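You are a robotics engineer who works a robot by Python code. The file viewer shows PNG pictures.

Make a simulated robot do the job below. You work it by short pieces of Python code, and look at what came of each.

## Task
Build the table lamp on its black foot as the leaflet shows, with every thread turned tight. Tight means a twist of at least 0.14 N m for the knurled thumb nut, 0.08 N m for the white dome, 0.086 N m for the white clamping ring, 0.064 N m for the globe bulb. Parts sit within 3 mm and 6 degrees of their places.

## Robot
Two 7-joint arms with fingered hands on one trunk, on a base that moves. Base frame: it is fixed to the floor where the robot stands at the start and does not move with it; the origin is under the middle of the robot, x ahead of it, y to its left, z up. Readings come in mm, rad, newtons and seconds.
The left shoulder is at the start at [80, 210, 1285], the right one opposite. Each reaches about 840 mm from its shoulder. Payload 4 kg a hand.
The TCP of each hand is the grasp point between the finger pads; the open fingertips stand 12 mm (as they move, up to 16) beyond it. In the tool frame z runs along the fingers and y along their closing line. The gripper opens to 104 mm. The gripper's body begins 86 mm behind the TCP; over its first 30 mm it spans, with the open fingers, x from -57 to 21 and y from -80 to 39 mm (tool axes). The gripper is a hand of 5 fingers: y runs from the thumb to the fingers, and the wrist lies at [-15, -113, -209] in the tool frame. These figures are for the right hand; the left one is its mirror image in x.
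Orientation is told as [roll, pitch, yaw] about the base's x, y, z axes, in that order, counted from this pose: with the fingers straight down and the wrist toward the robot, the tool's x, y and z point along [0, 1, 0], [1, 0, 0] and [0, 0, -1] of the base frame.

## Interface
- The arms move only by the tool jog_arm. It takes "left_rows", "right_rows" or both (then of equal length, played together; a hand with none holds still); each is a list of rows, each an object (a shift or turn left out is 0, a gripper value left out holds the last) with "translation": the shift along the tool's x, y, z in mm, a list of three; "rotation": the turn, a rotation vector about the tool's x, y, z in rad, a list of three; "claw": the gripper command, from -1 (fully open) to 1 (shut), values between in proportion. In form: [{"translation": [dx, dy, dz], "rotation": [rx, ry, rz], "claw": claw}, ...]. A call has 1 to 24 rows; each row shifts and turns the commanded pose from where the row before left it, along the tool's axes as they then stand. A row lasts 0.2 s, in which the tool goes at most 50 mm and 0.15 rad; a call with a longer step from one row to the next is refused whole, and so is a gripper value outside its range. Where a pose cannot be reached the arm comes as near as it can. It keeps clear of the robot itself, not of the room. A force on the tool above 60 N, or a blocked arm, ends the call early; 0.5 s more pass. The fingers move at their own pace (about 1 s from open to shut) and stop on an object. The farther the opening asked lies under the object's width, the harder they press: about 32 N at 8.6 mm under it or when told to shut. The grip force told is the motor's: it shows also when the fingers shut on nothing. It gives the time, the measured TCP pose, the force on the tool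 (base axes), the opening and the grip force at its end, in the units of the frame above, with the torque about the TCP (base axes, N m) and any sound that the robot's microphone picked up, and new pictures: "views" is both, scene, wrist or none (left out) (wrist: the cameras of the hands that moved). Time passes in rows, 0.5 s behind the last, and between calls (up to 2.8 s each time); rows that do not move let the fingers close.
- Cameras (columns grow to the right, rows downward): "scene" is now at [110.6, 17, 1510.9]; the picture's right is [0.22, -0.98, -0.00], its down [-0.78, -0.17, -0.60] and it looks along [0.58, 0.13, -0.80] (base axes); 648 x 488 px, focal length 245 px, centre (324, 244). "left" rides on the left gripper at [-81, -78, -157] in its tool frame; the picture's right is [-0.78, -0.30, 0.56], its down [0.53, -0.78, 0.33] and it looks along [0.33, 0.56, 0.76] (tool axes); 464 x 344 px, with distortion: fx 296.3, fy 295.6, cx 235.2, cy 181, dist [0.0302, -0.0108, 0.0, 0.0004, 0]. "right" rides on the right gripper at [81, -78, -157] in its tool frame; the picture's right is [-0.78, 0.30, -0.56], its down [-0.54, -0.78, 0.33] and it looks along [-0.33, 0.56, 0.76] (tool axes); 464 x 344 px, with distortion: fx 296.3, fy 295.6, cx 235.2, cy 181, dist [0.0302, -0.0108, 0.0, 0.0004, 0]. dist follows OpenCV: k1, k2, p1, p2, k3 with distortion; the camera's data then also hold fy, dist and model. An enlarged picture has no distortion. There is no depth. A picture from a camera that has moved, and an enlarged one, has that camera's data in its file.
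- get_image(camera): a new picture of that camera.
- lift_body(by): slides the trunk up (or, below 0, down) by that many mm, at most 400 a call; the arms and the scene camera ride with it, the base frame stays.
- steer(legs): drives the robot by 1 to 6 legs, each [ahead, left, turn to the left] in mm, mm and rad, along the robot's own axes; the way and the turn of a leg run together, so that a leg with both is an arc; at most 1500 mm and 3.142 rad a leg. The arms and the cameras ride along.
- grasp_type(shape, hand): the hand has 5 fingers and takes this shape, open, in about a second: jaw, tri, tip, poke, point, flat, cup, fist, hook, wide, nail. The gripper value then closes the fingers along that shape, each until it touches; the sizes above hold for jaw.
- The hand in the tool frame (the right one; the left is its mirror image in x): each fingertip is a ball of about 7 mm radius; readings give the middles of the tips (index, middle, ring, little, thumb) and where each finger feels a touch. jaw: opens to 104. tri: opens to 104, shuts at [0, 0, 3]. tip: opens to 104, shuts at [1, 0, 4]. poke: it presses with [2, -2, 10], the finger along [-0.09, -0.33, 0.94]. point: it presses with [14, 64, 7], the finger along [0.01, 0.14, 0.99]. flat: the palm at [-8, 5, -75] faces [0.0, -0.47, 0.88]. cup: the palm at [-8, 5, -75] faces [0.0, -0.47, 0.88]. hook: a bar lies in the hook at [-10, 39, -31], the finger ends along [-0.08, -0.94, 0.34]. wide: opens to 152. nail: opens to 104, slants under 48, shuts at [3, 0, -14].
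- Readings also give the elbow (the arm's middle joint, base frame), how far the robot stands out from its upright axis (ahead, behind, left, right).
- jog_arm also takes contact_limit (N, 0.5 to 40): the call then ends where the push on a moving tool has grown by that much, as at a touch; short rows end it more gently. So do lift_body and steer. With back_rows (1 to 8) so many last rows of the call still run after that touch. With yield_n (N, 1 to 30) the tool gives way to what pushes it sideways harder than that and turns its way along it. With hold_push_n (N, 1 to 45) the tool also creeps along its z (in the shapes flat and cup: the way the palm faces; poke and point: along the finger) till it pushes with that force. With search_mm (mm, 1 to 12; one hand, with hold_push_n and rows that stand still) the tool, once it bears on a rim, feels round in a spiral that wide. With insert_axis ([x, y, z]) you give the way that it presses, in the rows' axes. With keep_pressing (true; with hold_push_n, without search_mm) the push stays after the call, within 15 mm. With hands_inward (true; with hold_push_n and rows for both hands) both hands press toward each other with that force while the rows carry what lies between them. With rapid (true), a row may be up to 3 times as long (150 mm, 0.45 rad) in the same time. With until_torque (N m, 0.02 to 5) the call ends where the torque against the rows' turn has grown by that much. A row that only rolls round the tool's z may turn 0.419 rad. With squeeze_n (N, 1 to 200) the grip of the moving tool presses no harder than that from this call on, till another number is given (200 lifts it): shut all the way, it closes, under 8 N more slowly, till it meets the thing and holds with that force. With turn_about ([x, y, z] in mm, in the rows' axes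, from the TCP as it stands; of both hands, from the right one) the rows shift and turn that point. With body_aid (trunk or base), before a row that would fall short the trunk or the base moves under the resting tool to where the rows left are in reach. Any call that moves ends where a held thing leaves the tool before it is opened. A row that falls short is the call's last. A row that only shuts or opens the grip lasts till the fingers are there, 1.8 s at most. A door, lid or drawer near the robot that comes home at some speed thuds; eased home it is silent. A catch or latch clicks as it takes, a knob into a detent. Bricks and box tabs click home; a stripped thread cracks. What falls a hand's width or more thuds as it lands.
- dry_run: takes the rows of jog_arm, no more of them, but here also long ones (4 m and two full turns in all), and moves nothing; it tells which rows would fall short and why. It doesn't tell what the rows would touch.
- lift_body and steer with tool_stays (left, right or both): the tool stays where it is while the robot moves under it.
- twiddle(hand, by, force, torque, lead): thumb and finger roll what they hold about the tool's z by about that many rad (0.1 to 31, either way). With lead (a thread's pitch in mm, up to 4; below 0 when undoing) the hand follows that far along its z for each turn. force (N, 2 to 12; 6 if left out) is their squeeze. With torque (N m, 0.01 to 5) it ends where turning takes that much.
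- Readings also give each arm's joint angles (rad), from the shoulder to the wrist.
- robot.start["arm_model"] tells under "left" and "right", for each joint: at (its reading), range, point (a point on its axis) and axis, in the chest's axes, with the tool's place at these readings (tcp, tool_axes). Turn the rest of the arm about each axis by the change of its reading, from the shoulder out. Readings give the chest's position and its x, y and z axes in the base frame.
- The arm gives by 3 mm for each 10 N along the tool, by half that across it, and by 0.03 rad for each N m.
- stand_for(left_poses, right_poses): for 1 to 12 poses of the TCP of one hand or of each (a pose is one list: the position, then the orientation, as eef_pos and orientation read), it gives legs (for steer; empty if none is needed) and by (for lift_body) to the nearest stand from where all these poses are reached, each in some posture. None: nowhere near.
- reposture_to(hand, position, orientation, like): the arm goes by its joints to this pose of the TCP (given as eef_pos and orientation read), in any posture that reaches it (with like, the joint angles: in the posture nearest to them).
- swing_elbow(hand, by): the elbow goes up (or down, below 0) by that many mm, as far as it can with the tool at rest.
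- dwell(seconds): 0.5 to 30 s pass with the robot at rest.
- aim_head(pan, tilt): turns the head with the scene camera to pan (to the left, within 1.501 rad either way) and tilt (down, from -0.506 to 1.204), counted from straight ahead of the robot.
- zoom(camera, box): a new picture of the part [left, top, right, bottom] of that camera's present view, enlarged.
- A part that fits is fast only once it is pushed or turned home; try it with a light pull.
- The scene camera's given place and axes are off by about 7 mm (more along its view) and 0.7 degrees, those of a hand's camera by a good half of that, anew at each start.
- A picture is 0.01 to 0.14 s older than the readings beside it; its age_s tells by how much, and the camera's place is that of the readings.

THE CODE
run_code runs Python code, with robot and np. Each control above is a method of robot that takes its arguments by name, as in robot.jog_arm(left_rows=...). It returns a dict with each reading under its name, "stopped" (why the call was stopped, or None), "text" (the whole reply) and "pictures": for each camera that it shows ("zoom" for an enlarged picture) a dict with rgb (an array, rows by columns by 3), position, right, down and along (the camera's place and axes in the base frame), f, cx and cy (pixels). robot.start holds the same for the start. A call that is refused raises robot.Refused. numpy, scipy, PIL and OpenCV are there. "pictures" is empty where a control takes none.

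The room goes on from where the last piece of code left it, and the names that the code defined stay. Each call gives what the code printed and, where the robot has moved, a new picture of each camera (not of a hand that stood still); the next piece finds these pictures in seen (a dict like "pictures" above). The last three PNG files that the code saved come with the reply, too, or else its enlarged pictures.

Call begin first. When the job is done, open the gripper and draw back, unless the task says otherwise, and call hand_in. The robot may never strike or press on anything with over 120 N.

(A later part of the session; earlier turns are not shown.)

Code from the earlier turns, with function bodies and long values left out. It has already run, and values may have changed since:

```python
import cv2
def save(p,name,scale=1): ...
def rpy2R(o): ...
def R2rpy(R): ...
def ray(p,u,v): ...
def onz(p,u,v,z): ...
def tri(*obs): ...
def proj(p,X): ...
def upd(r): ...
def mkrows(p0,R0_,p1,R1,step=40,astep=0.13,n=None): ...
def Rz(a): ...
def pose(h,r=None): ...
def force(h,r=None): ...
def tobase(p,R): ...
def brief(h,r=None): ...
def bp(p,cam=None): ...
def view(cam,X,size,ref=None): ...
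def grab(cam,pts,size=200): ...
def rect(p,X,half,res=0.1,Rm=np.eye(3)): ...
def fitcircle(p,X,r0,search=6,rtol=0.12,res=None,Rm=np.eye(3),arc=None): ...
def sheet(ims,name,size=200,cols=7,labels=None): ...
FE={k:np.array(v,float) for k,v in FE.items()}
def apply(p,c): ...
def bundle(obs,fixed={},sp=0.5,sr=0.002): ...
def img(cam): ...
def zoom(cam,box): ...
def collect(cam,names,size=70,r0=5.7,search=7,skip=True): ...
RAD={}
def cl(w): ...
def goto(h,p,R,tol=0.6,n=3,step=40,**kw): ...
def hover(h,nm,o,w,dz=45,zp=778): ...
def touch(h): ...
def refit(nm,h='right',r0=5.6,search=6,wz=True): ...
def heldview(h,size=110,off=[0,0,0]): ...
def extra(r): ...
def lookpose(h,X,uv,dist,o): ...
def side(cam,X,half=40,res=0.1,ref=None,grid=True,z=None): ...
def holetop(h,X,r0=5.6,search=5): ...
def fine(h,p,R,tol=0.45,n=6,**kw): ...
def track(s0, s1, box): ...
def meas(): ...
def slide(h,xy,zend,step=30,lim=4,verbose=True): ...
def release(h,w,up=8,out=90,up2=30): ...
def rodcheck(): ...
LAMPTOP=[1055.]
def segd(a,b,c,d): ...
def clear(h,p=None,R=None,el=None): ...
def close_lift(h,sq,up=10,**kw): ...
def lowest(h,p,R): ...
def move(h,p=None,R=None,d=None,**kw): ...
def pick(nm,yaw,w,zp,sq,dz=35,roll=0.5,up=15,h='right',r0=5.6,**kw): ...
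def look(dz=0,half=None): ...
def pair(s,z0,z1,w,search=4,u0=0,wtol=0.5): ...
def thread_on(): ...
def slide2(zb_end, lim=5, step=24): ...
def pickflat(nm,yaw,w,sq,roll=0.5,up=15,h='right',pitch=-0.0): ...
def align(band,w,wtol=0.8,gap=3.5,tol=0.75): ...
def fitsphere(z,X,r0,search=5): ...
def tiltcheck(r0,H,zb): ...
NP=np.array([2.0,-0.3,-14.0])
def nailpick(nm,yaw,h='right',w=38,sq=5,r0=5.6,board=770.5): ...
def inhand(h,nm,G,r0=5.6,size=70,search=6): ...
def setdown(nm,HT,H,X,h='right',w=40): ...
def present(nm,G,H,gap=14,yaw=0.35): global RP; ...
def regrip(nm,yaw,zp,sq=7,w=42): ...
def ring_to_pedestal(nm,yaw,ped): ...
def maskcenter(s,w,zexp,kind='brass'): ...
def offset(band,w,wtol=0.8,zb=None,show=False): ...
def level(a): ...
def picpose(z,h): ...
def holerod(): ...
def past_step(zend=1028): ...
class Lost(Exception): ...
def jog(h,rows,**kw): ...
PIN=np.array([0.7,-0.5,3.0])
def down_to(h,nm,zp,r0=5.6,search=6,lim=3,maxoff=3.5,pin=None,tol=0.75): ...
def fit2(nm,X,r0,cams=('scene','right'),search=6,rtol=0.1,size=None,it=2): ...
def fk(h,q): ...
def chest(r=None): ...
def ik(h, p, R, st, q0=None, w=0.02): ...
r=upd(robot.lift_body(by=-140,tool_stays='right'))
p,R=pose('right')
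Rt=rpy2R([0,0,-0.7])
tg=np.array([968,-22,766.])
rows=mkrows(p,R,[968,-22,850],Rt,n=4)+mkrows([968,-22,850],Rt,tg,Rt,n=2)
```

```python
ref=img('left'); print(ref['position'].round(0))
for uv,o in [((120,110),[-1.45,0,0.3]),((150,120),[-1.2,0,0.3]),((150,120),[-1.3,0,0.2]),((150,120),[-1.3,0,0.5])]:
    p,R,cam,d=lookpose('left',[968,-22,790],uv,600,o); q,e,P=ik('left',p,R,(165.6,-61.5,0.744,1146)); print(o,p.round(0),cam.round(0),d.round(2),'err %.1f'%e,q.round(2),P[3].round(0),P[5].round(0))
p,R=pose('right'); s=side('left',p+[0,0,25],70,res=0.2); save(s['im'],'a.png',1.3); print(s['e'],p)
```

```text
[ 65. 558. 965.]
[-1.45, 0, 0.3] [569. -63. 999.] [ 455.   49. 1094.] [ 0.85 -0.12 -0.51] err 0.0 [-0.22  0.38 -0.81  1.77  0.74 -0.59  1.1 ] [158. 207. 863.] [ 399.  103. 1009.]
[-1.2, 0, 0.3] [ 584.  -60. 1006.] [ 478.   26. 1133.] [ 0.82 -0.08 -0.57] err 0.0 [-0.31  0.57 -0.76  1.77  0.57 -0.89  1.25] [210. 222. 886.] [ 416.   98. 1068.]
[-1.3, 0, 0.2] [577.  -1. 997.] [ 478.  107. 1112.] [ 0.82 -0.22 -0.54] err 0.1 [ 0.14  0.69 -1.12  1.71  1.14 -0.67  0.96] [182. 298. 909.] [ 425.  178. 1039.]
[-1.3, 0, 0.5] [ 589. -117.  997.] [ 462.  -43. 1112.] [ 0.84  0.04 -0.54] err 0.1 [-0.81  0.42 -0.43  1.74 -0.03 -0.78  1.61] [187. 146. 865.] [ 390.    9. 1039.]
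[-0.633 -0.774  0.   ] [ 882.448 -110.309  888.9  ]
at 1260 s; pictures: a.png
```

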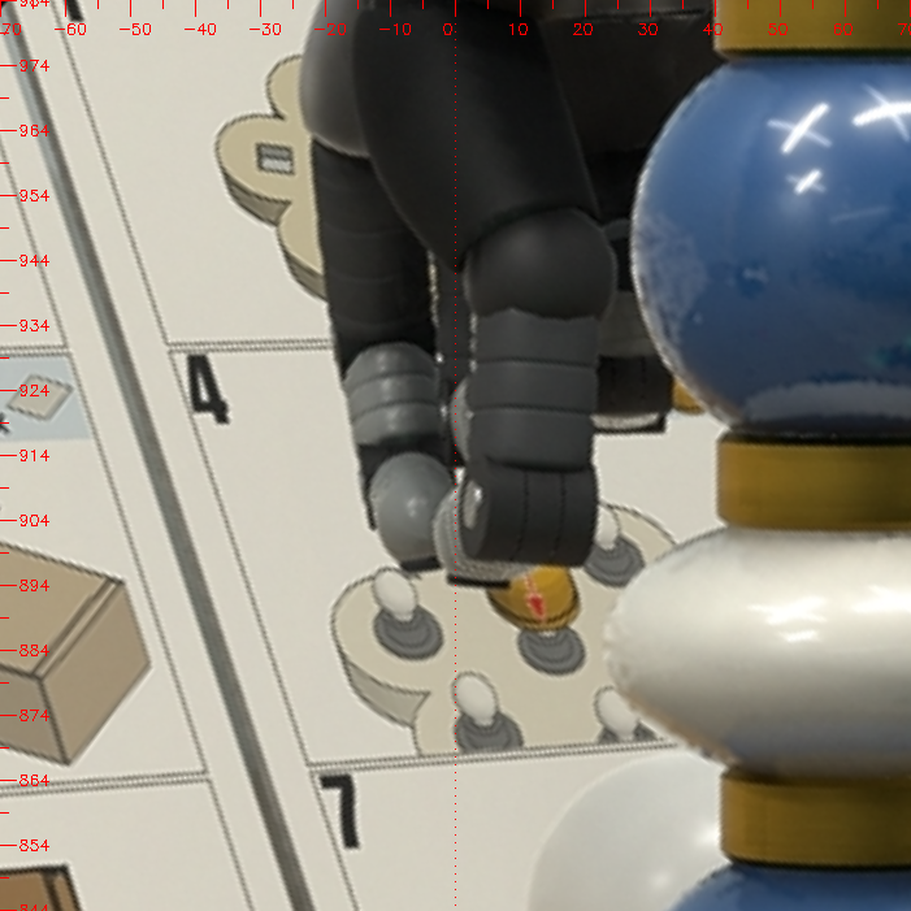

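```python
move('left',p=[400,370,900],R=[-1.45,0,0.2],step=30); clear('left')
ref=img('left'); print(ref['position'].round(0))
s=side('left',[958,-76,785],32,res=0.08); s2=side('left',[968,-22,780],32,res=0.08); save(np.hstack([s2['im'],s['im']]),'a.png'); print(s['e'])
z=view('right',FE['dome'],70); save(z,'b.png',1.5)
```

```text
l t 1262.9 p [401.6 372.1 900.9] o [-1.449 -0.001  0.2  ] F [ 0.   0.1 -1.2] T [ 0.    0.   -0.01] open 98.7 gf 0.0 stop None
   clr rod: forearm 553 wrist 493 cam 516 palm 426 | elbow [  17.  423. 1055.] wrist [249. 555. 911.] q [ 1.    1.23 -1.96  1.05 -0.09  1.3   2.57]
[298. 493. 995.]
[-0.653 -0.757  0.   ]
at 1263 s; pictures: scene, left, a.png, b.png
```

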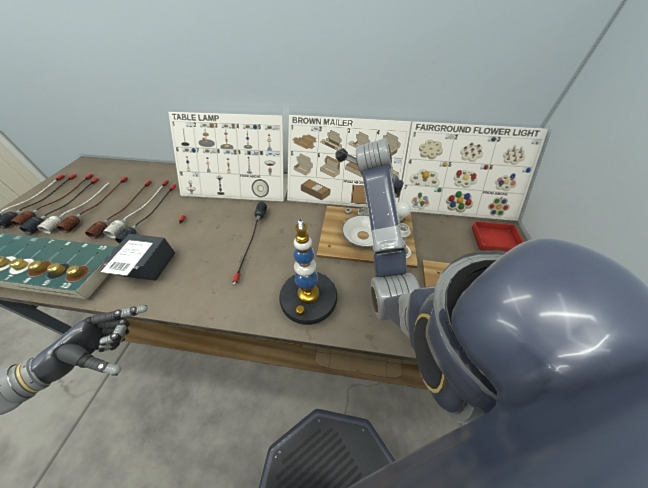

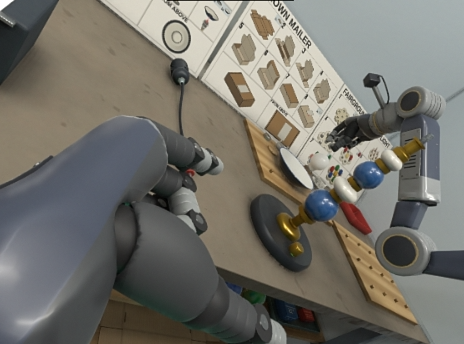

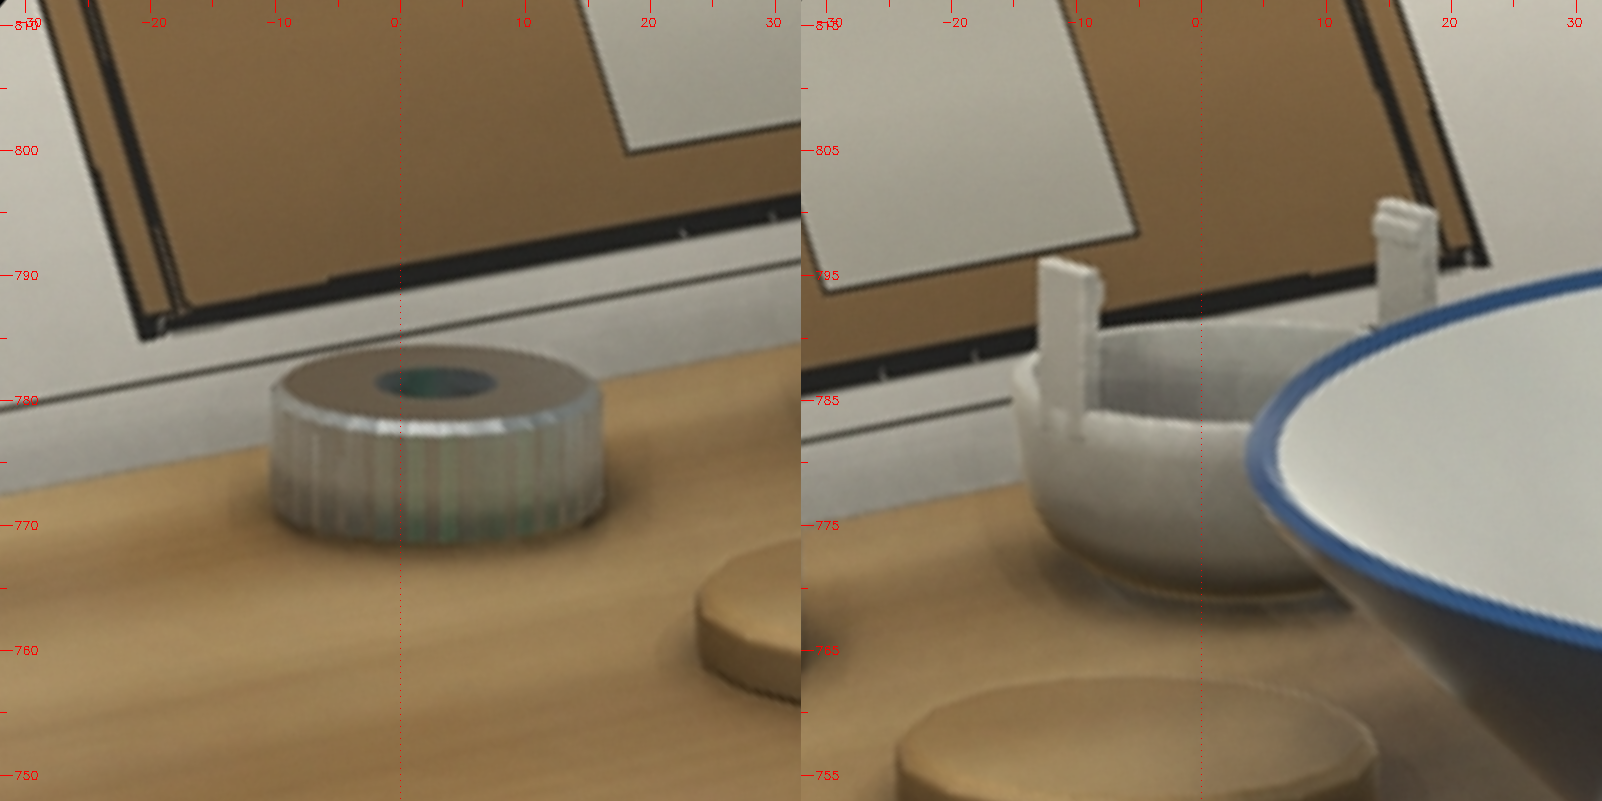

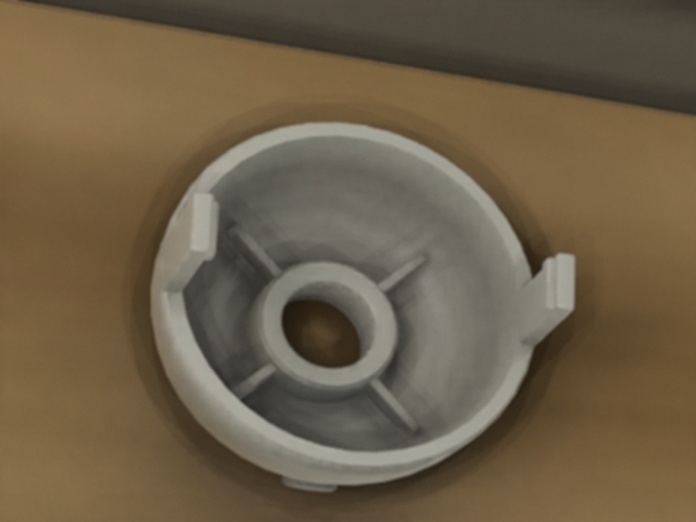

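```python
upd(robot.grasp_type(shape='tip',hand='right')); jog('right',[{'claw':cl(46)}])
Rt=rpy2R([0,0,-1.1]); X=FE['dome']
p,R=pose('right'); tg=np.array([X[0],X[1],781])-Rt@PIN
rows=mkrows(p,R,tg+[0,0,70],Rt,n=4)+mkrows(tg+[0,0,70],Rt,tg,Rt,n=2)
print(robot.dry_run(right_rows=rows)['text'])
move('right',p=(p+tg+[0,0,70])/2,R=[0,0,-0.8],step=20); clear('right')
```

```text
every row is in reach
right fingertips at the last pose, as now bent (base frame): [[923.0, 310.0, 782.0], [891.0, 324.0, 833.0], [879.0, 313.0, 841.0], [871.0, 305.0, 848.0], [875.0, 348.0, 783.0]]
r t 1267.1 p [919.8 -91.7 873. ] o [ 0.004 -0.003 -0.804] F [-0.5 -0.4  0.4] T [ 0.01 -0.    0.  ] open 47.6 gf 0.0 stop None
   clr rod: forearm 103 wrist 185 cam 244 palm 229 | elbow [ 580. -117.  941.] wrist [ 830.  -21. 1082.] q [ 0.51  0.87 -0.12  1.13 -0.48 -1.68  1.  ]
at 1267 s; pictures: scene, right
```

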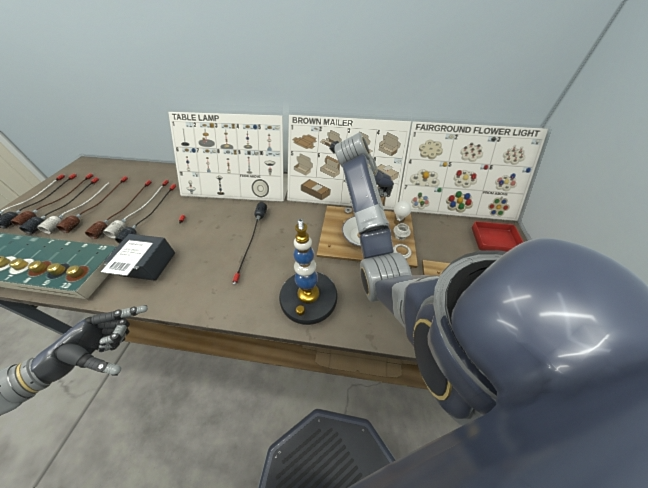

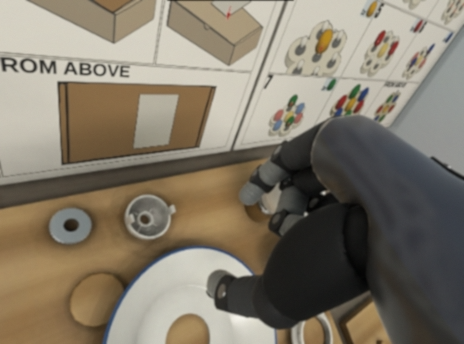

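```python
move('right',p=tg+[0,0,65],R=Rt,step=15,quiet=True); clear('right')
move('right',p=tg+[0,0,34],R=Rt,step=8,contact_limit=3); clear('right')
RAD['dome']=18.0
f=collect('right',['dome'],skip=False,search=6)[0]; print((f['X']-FE['dome']).round(1),f['r'],f['score'])
s=side('left',[950,-70,800],60,res=0.15); save(np.hstack([s['im'],cv2.resize(f['vis'],s['im'].shape[:2])]),'a.png')
```

```text
clr rod: forearm 89 wrist 235 cam 283 palm 268 | elbow [615. -88. 995.] wrist [ 892.   15. 1058.] q [ 0.44  1.11 -0.08  0.61 -0.56 -1.62  1.38]
r t 1270.8 p [958.9 -76.4 819.7] o [ 0.002  0.002 -1.099] F [ 0.9 -0.1 -0.6] T [0.   0.01 0.  ] open 47.6 gf 0.1 stop None
   clr rod: forearm 87 wrist 237 cam 286 palm 271 | elbow [612. -87. 990.] wrist [ 894.   17. 1029.] q [ 0.44  1.09 -0.08  0.55 -0.56 -1.55  1.44]
[-2.7 -0.5  0. ] 18.498983290936838 0.8598632216453552
at 1271 s; pictures: scene, right, a.png
```

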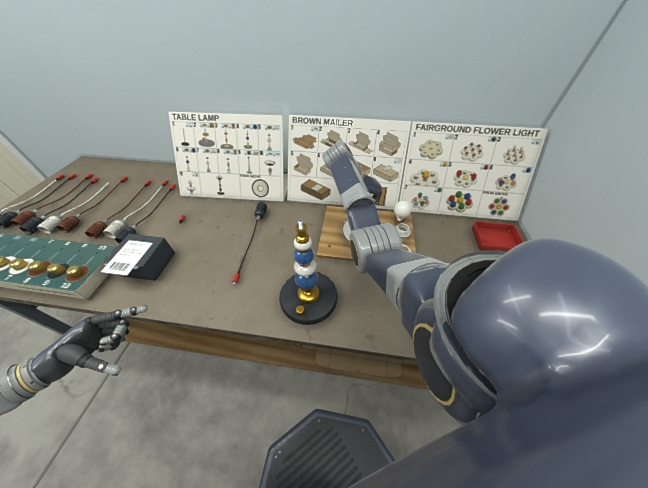

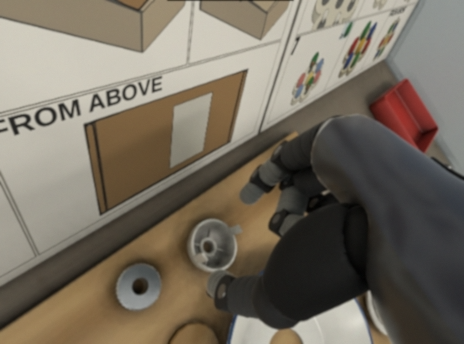

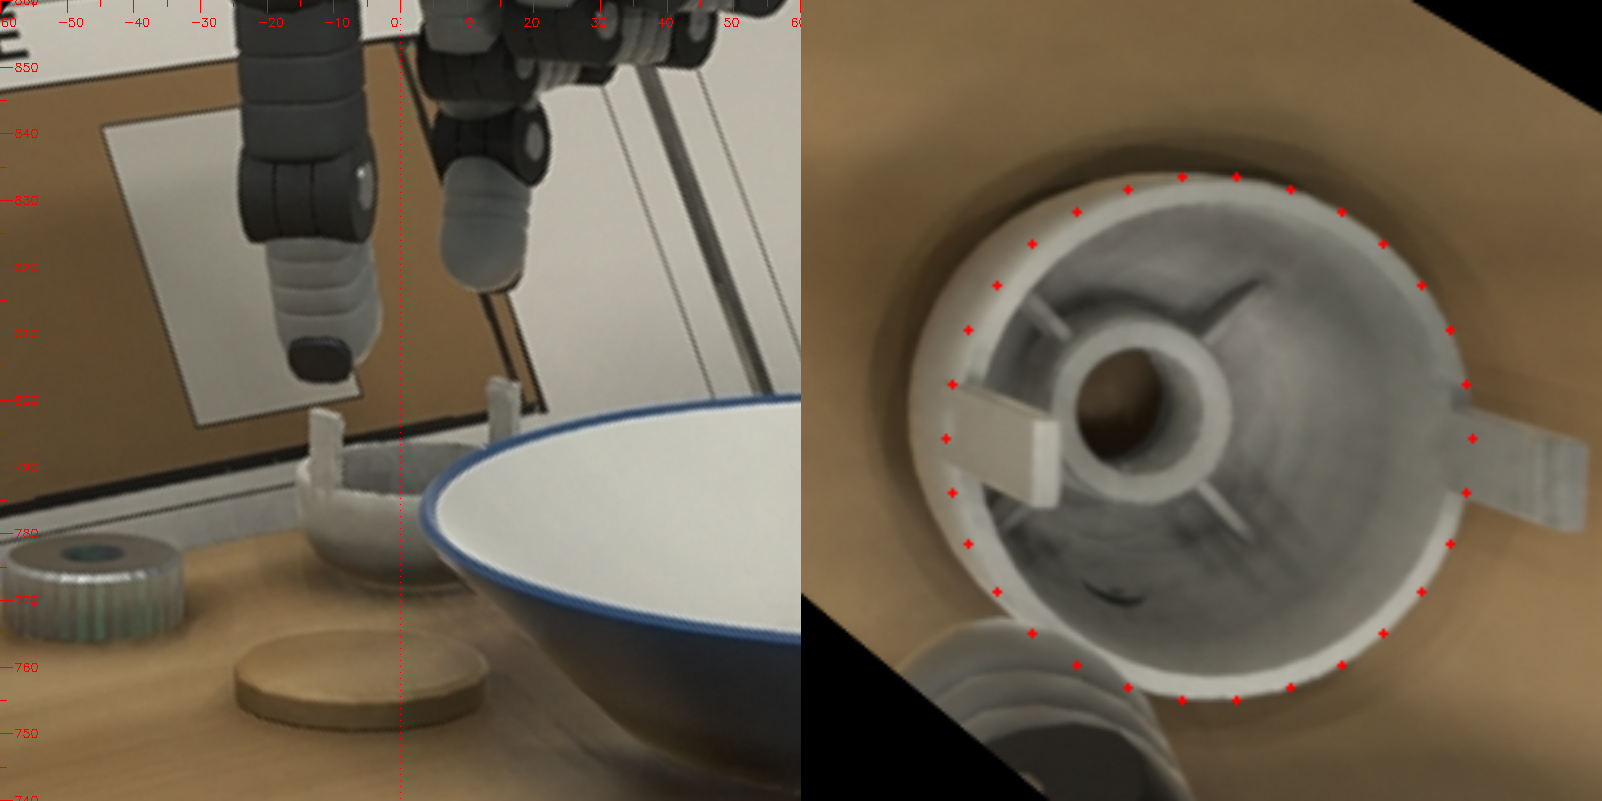

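```python
ok=down_to('right','dome',781.5,r0=18.0,maxoff=4.5); print(ok)
f=collect('right',['dome'],skip=False,search=6)[0]; print((f['X']-FE['dome']).round(1),f['r'],f['score'])
s=side('left',[956,-76,790],40,res=0.1); save(np.hstack([s['im'],cv2.resize(f['vis'],s['im'].shape[:2])]),'a.png')
```

```text
seen dome [-2.7 -0.6  0. ] r 18.49 sc 0.86
   left over: across 0.5 along 0.1 z -1.6 sc 0.78
   left over: across 2.8 along -0.6 z -0.8 sc 0.78
   left over: across -1.0 along -0.5 z -0.6 sc 0.76
   left over: across -0.4 along -0.7 z 0.9 sc 0.77
r t 1274.9 p [958.6 -76.2 784.1] o [ 0.002  0.002 -1.099] F [-1.1 -0.2  0.4] T [-0.   -0.03  0.  ] open 47.6 gf 0.1 stop None
   touch None tips [0.0, 30.7, 4.4] [0.0, -31.8, 3.1]
True
[-1.3 -0.7  0. ] 18.133024549842506 0.7692161798477173
at 1275 s; pictures: scene, right, a.png
```

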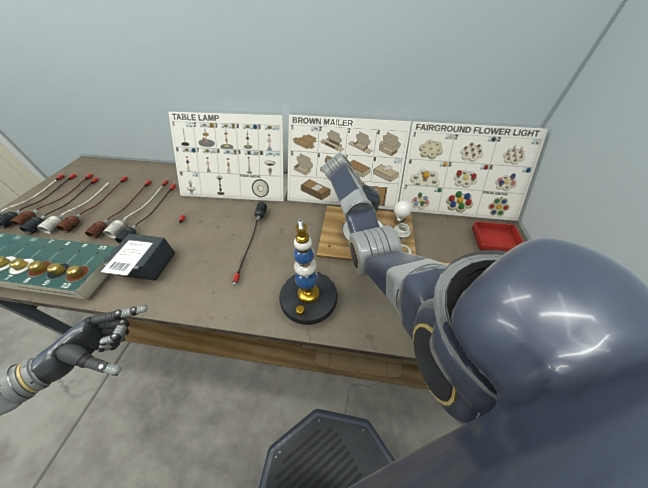

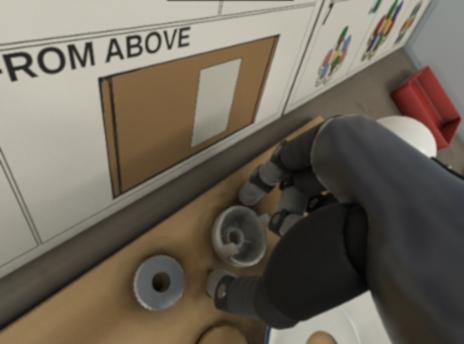

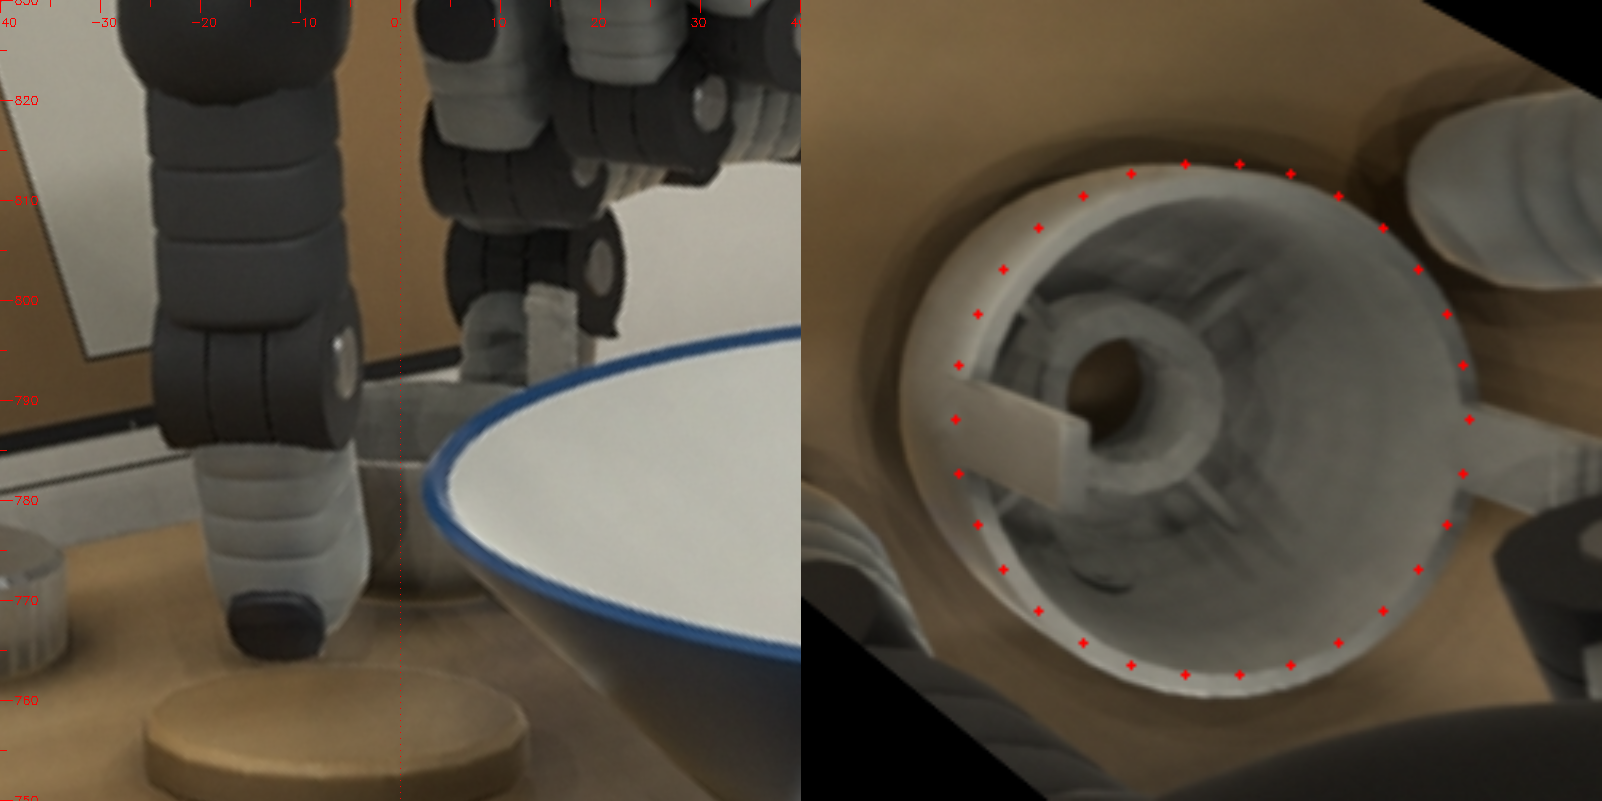

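```python
def loc(h,X,r0,rtol=0.03,search=5,size=None):
    z=view(h,X,size or max(70,r0*4.2)); f=fitcircle(z,X,r0,search=search,rtol=rtol,res=max(0.08,r0/140))
    p,R=picpose(z,h); f['T']=R.T@(f['X']-p); f['pp']=(p,R); return f
def centre_on(h,X,r0,pin=None,tol=0.7,atol=1.6,n=7,rtol=0.03,minsc=0.55,lim=3):
    pin=PIN*[1 if h=='right' else -1,1,1] if pin is None else pin
    for i in range(n):
        f=loc(h,X,r0,rtol); d=f['T']-pin; print('   tool-frame off',d.round(1),'r %.2f sc %.2f'%(f['r'],f['score']))
        if f['score']<minsc or np.linalg.norm(d[:2])>6: return False,f
        if abs(d[0])<tol and abs(d[1])<atol: return True,f
        w=f['pp'][1]@np.array([d[0],d[1],0]); w[2]=0
        jog(h,[{'translation':(f['pp'][1].T@(0.7*w)).tolist()}],contact_limit=lim)
    return False,f
ok,f=centre_on('right',FE['dome'],16.6); print(ok); brief('right')
s=side('left',[956,-76,790],40,res=0.1); save(np.hstack([s['im'],cv2.resize(f['vis'],s['im'].shape[:2])]),'a.png')
```

```text
tool-frame off [-1.8 -0.4 -4.1] r 16.89 sc 0.71
   tool-frame off [ 0.2 -0.2 -3.8] r 16.92 sc 0.73
True
r t 1275.4 p [955.1 -76.5 784.3] o [ 0.002  0.002 -1.099] F [ 0.2 -0.1 -0.6] T [-0.   -0.03 -0.01] open 47.6 gf 0.1 stop None
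at 1275 s; pictures: scene, a.png
```

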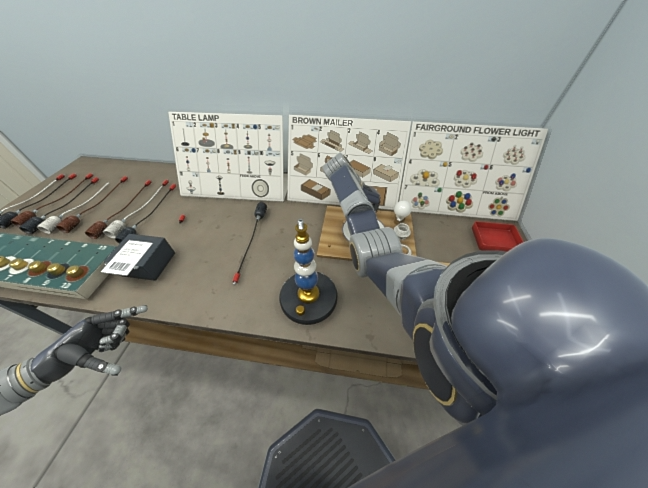

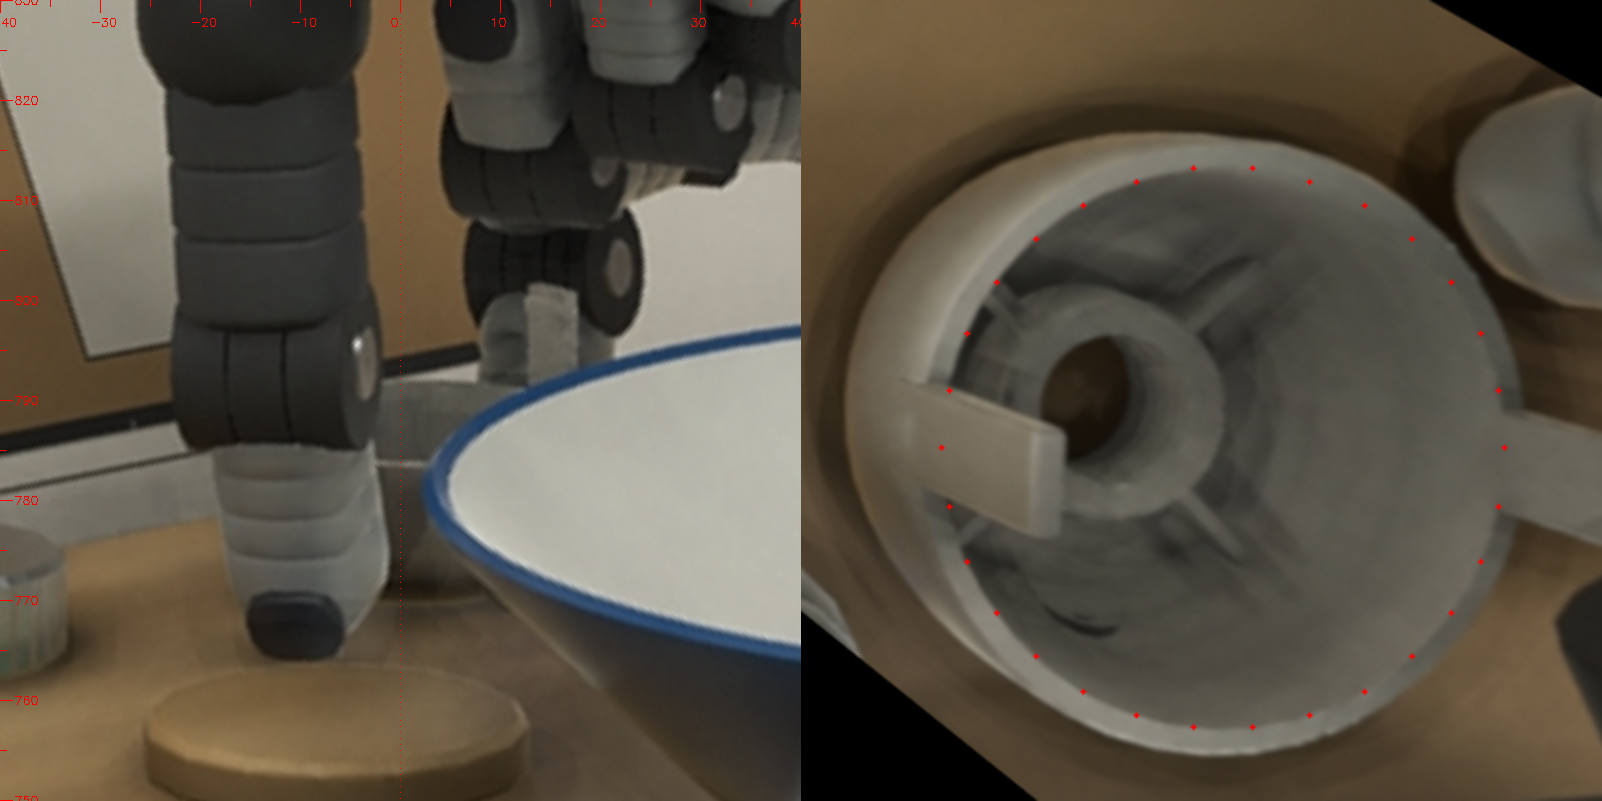

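```python
jog('right',[{'translation':[0,0,-1.2]}])
f=loc('right',FE['dome'],16.8); print(f['T'].round(1)); FE['dome'][:2]=f['X'][:2]
G=close_lift('right',6,up=12)
p,R=pose('right'); Xt=p+R@f['T']; f2=loc('right',Xt,16.8); print(f2['T'].round(1),f2['r'],f2['score'])
s=side('left',[956,-76,795],40,res=0.1); save(np.hstack([s['im'],cv2.resize(f2['vis'],s['im'].shape[:2])]),'a.png')
```

```text
[0.2 0.2 0.1]
r t 1277.6 p [956.2 -76.1 785.8] o [ 0.     0.002 -1.099] F [-0.5  0.3  0.3] T [ 0.   -0.01  0.03] open 30.1 gf 6.0 stop None
   touch [[0.3, 17.5, 3.6], None, None, None, [-0.9, -17.3, 2.0]] tips [0.5, 21.9, 4.4] [0.1, -24.3, 2.9]
r t 1279.2 p [954.8 -74.3 798.4] o [ 0.002  0.002 -1.099] F [0.5 0.2 0.2] T [-0.03  0.    0.  ] open 30.0 gf 6.4 stop None
   touch [[0.1, 17.2, 3.4], None, None, None, [-0.4, -17.4, 2.6]] tips [0.5, 21.9, 4.4] [0.1, -24.3, 2.9]
r t 1280.7 p [954.8 -74.3 798.1] o [ 0.     0.002 -1.099] F [-1.   0.2  0.3] T [ 0.01 -0.04 -0.01] open 30.0 gf 5.8 stop None
[-0.2 -0.  -0.4] 16.931960770942506 0.7030923366546631
at 1281 s; pictures: scene, right, a.png
```

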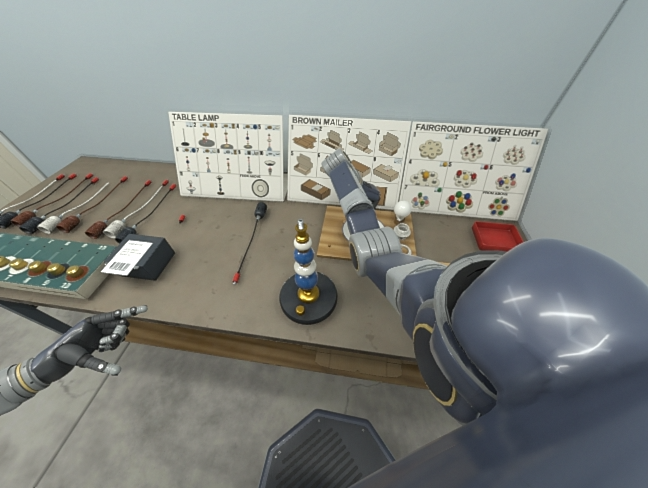

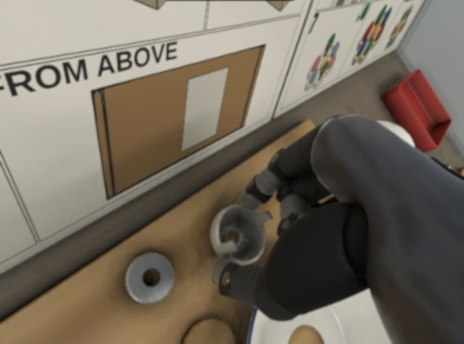

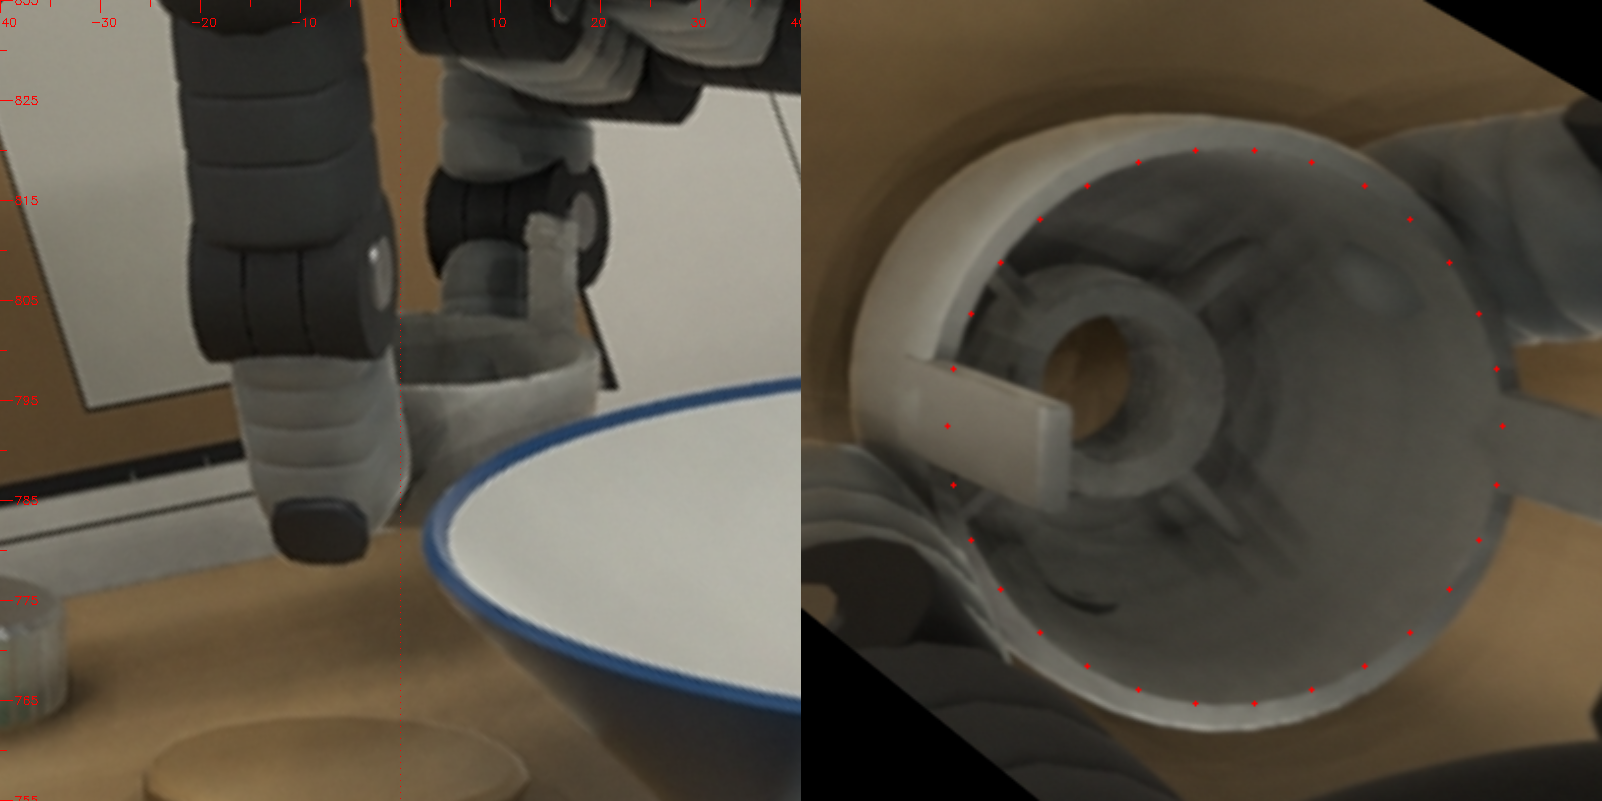

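```python
DT=f2['T'].copy()
move('right',d=[0,0,55],step=10,quiet=True)
move('right',p=[880,-100,860],R=[0,0,-0.7],step=20,quiet=True); clear('right')
move('right',p=[800,-110,850],R=[0,0,-0.3],step=20,quiet=True); clear('right')
r=upd(robot.lift_body(by=110,tool_stays='right')); extra(r); clear('right')
move('right',p=[692,-105,840],R=[0,0,0.0],step=20,quiet=True); clear('right'); touch('right')
move('right',p=[692,-105,792],R=[0,0,0.0],step=10,quiet=True); 
p,R=pose('right'); f2=loc('right',p+R@DT,16.8); print(f2['T'].round(1),f2['r'],f2['score']); brief('right'); touch('right')
s=side('left',[692,-105,780],40,res=0.1); save(np.hstack([s['im'],cv2.resize(f2['vis'],s['im'].shape[:2])]),'a.png')
```

```text
clr rod: forearm 104 wrist 152 cam 214 palm 199 | elbow [ 549. -133.  914.] wrist [ 788.  -36. 1071.] q [ 0.55  0.73 -0.16  1.35 -0.45 -1.7   0.89]
   clr rod: forearm 115 wrist 118 cam 123 palm 156 | elbow [ 464. -157.  863.] wrist [ 686.  -91. 1055.] q [ 0.65  0.4  -0.16  1.82 -0.26 -1.64  0.47]
   clr rod: forearm 115 wrist 118 cam 122 palm 157 | elbow [ 411. -165.  955.] wrist [ 685.  -92. 1055.] q [ 0.68  0.2  -0.18  1.64 -0.29 -1.29  0.55]
   clr rod: forearm 129 wrist 127 cam 53 palm 137 | elbow [ 293. -173.  962.] wrist [ 578. -119. 1049.] q [ 0.7  -0.18 -0.14  1.98 -0.14 -1.16  0.19]
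   touch [[-0.1, 17.6, 4.6], None, None, None, [-0.2, -18.3, 2.7]] tips [-0.2, 21.5, 3.6] [0.2, -24.1, 2.4]
[-0.1 -0.1  0.3] 16.996871111137335 0.7546688318252563
r t 1291.2 p [ 691.5 -106.7  793.3] o [-0.001 -0.005  0.007] F [-0.7 -0.2  0.1] T [ 0.03 -0.01 -0.01] open 27.9 gf 5.8 stop None
   touch [[0.1, 16.2, 3.8], None, None, None, [0.3, -17.6, 2.9]] tips [-0.2, 21.5, 3.6] [0.2, -24.1, 2.4]
at 1291 s; pictures: scene, right, left, a.png
```

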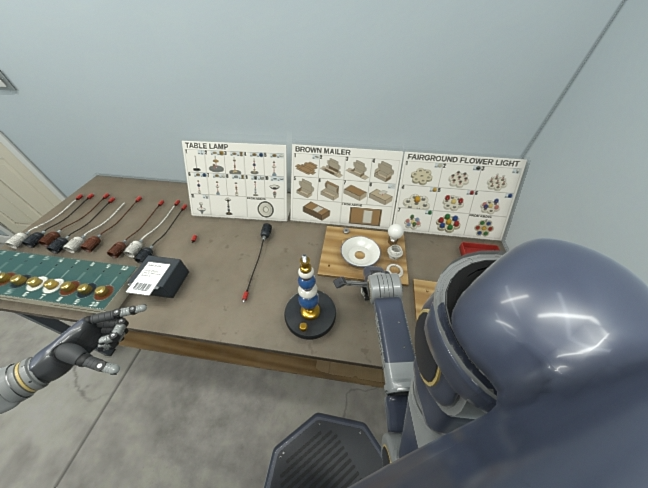

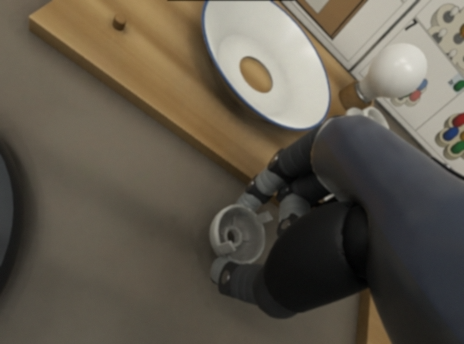

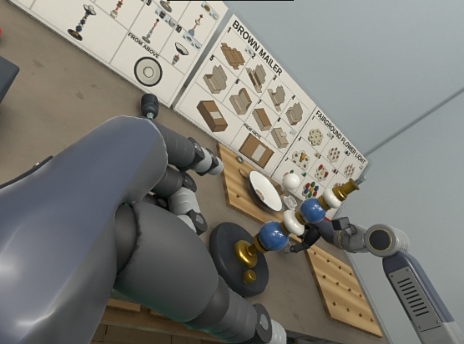

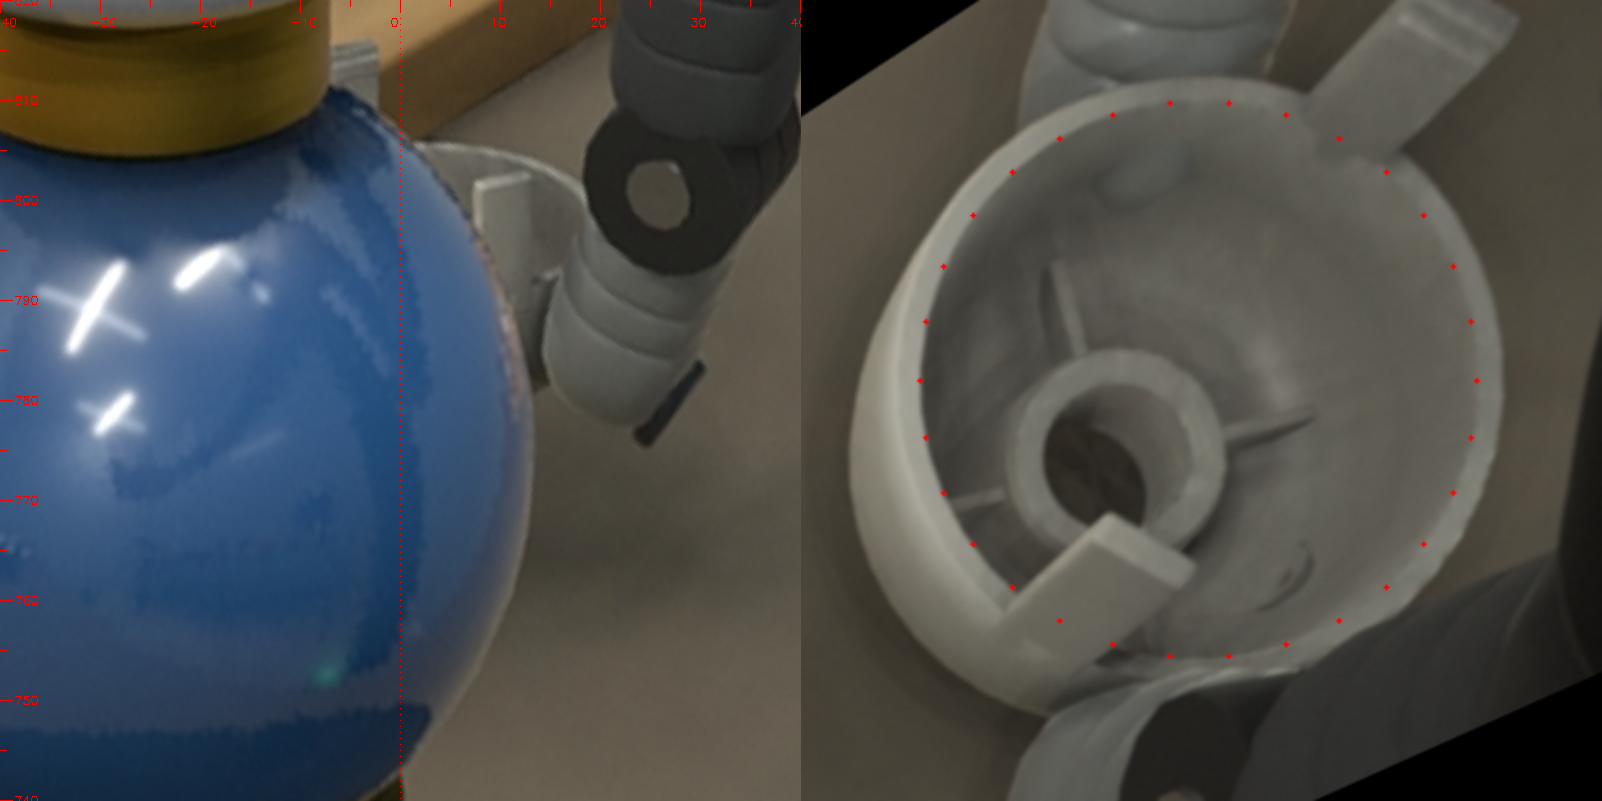

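```python
move('right',d=[0,-4,-13],step=4,contact_limit=2); 
r=move('right',d=[0,0,-12],step=1.0,contact_limit=1.5); touch('right')
p,R=pose('right'); print(p)
if r['stopped']:
    jog('right',[{'claw':cl(48)}]); touch('right')
    f2=loc('right',p+R@DT,16.8); print(f2['T'].round(1),f2['X'].round(1),f2['r'],f2['score']); FE['dome']=f2['X'].copy()
    move('right',d=[0,0,35],step=6)
    v=fit2('dome',FE['dome'],16.8,rtol=0.03); save(np.hstack([cv2.resize(i,(500,500)) for i in v]),'a.png')
```

```text
r t 1292.4 p [ 690.4 -110.3  780.2] o [-0.002 -0.003  0.007] F [-0.  -0.8  0.2] T [-0.   -0.03  0.  ] open 27.9 gf 6.5 stop None
r t 1295.0 p [ 692.5 -110.3  772.6] o [-0.001 -0.003  0.007] F [0.7 0.3 0.7] T [-0.03  0.01  0.02] open 28.1 gf 6.3 stop stopped in row 10 (right hand): the force on the tool changed by as much as was asked; the commanded pose now lies on the row's line, as far along as the tool got
   touch [[0.0, 16.7, 3.8], None, None, None, [-0.5, -17.5, 2.8]] tips [-0.1, 21.6, 4.8] [-0.5, -23.0, 2.5]
[ 692.454 -110.305  772.6  ]
   touch None tips [0.1, 33.4, 3.8] [0.4, -32.8, 3.2]
[ 0.8 -0.8 -2.1] [ 692.9 -109.8  773. ] 16.74846468021916 0.7279603481292725
r t 1298.0 p [ 691.2 -108.8  806.7] o [-0.001 -0.003  0.007] F [-0.   0.2 -0.1] T [ 0.02 -0.01  0.04] open 50.7 gf 0.1 stop None
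dome [ 689.3 -109.1  774.1] [2.1, 2.1] r [np.float64(16.62), np.float64(16.68)] sc [0.45, 0.86]
at 1298 s; pictures: scene, right, a.png
```

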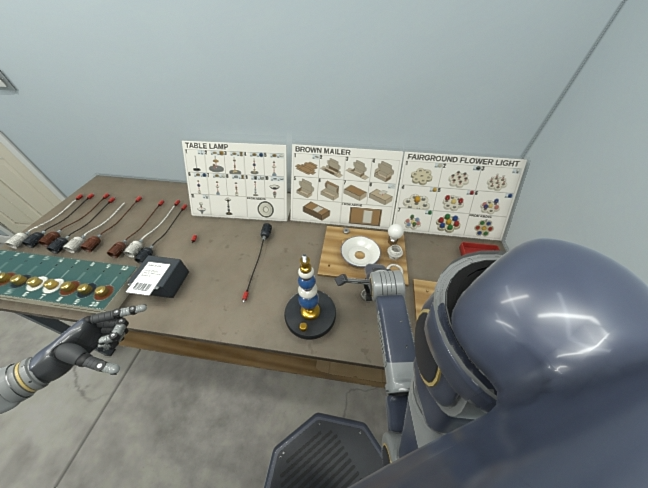

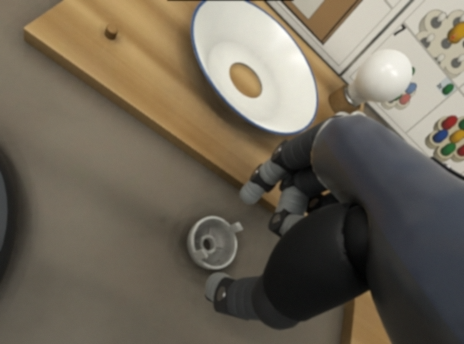

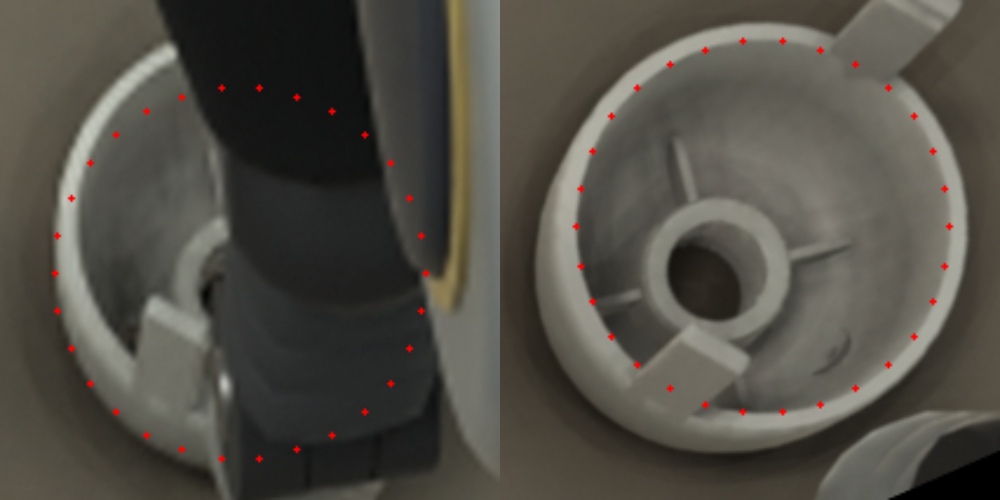

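```python
FE['dome']=np.array([692.0,-110.0,773.0])
move('right',p=[720,-125,860],step=15,quiet=True)
upd(robot.grasp_type(shape='nail',hand='right')); jog('right',[{'claw':cl(37)}])
move('right',p=[800,-115,870],R=[0,0,-0.25],step=20,quiet=True); clear('right')
r=upd(robot.lift_body(by=-130,tool_stays='right')); extra(r); clear('right')
move('right',p=[890,-80,860],R=[0,0,-0.6],step=20,quiet=True); clear('right')
Rt=rpy2R([0,0,-0.85]); X=FE['nut']; tg=np.array([X[0],X[1],777])-Rt@NP
p,R=pose('right'); rows=mkrows(p,R,tg+[0,0,60],Rt,n=4)+mkrows(tg+[0,0,60],Rt,tg-[0,0,4],Rt,n=2)
d=robot.dry_run(right_rows=rows)['text']; print(d,tg)
if d.startswith('every row'):
    move('right',p=tg+[-8,0,60],R=Rt,step=15,quiet=True); clear('right')
    move('right',p=tg+[0,0,24],R=Rt,step=6,contact_limit=3); clear('right')
    f=loc('right',X,4.9,rtol=0.08,search=6); print((f['X']-X).round(1),f['T'].round(1),f['r'],f['score'])
    s=side('left',[968,-22,800],70,res=0.18); save(np.hstack([s['im'],cv2.resize(f['vis'],s['im'].shape[:2])]),'a.png')
```

```text
clr rod: forearm 120 wrist 127 cam 124 palm 163 | elbow [ 418. -162.  958.] wrist [ 690.  -97. 1077.] q [ 0.64  0.24 -0.11  1.68 -0.26 -1.35  0.46]
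   clr rod: forearm 124 wrist 128 cam 125 palm 164 | elbow [ 494. -154.  853.] wrist [ 689. -100. 1077.] q [ 0.64  0.51 -0.12  1.85 -0.23 -1.77  0.36]
   clr rod: forearm 96 wrist 148 cam 210 palm 195 | elbow [ 556. -120.  897.] wrist [ 786.  -29. 1068.] q [ 0.5   0.77 -0.11  1.35 -0.42 -1.69  0.79]
every row is in reach
right fingertips at the last pose, as now bent (base frame): [[913.0, 371.0, 774.0], [881.0, 375.0, 807.0], [872.0, 361.0, 816.0], [867.0, 352.0, 823.0], [865.0, 393.0, 775.0]] [966.634 -23.449 763.   ]
   clr rod: forearm 70 wrist 215 cam 268 palm 253 | elbow [609. -74. 970.] wrist [ 876.   50. 1032.] q [ 0.38  1.09 -0.1   0.63 -0.53 -1.52  1.25]
r t 1311.8 p [963.6 -22.8 788.3] o [-0.002  0.001 -0.851] F [0.2 0.1 0.3] T [0.01 0.04 0.02] open 37.7 gf 0.1 stop None
   clr rod: forearm 69 wrist 218 cam 270 palm 255 | elbow [604. -75. 965.] wrist [878.  52. 997.] q [ 0.37  1.08 -0.1   0.54 -0.53 -1.43  1.31]
[-2.3 -0.2  0. ] [3.2 0.1 8.2] 5.00007150837384 0.7811585664749146
at 1312 s; pictures: scene, right, left, a.png
```

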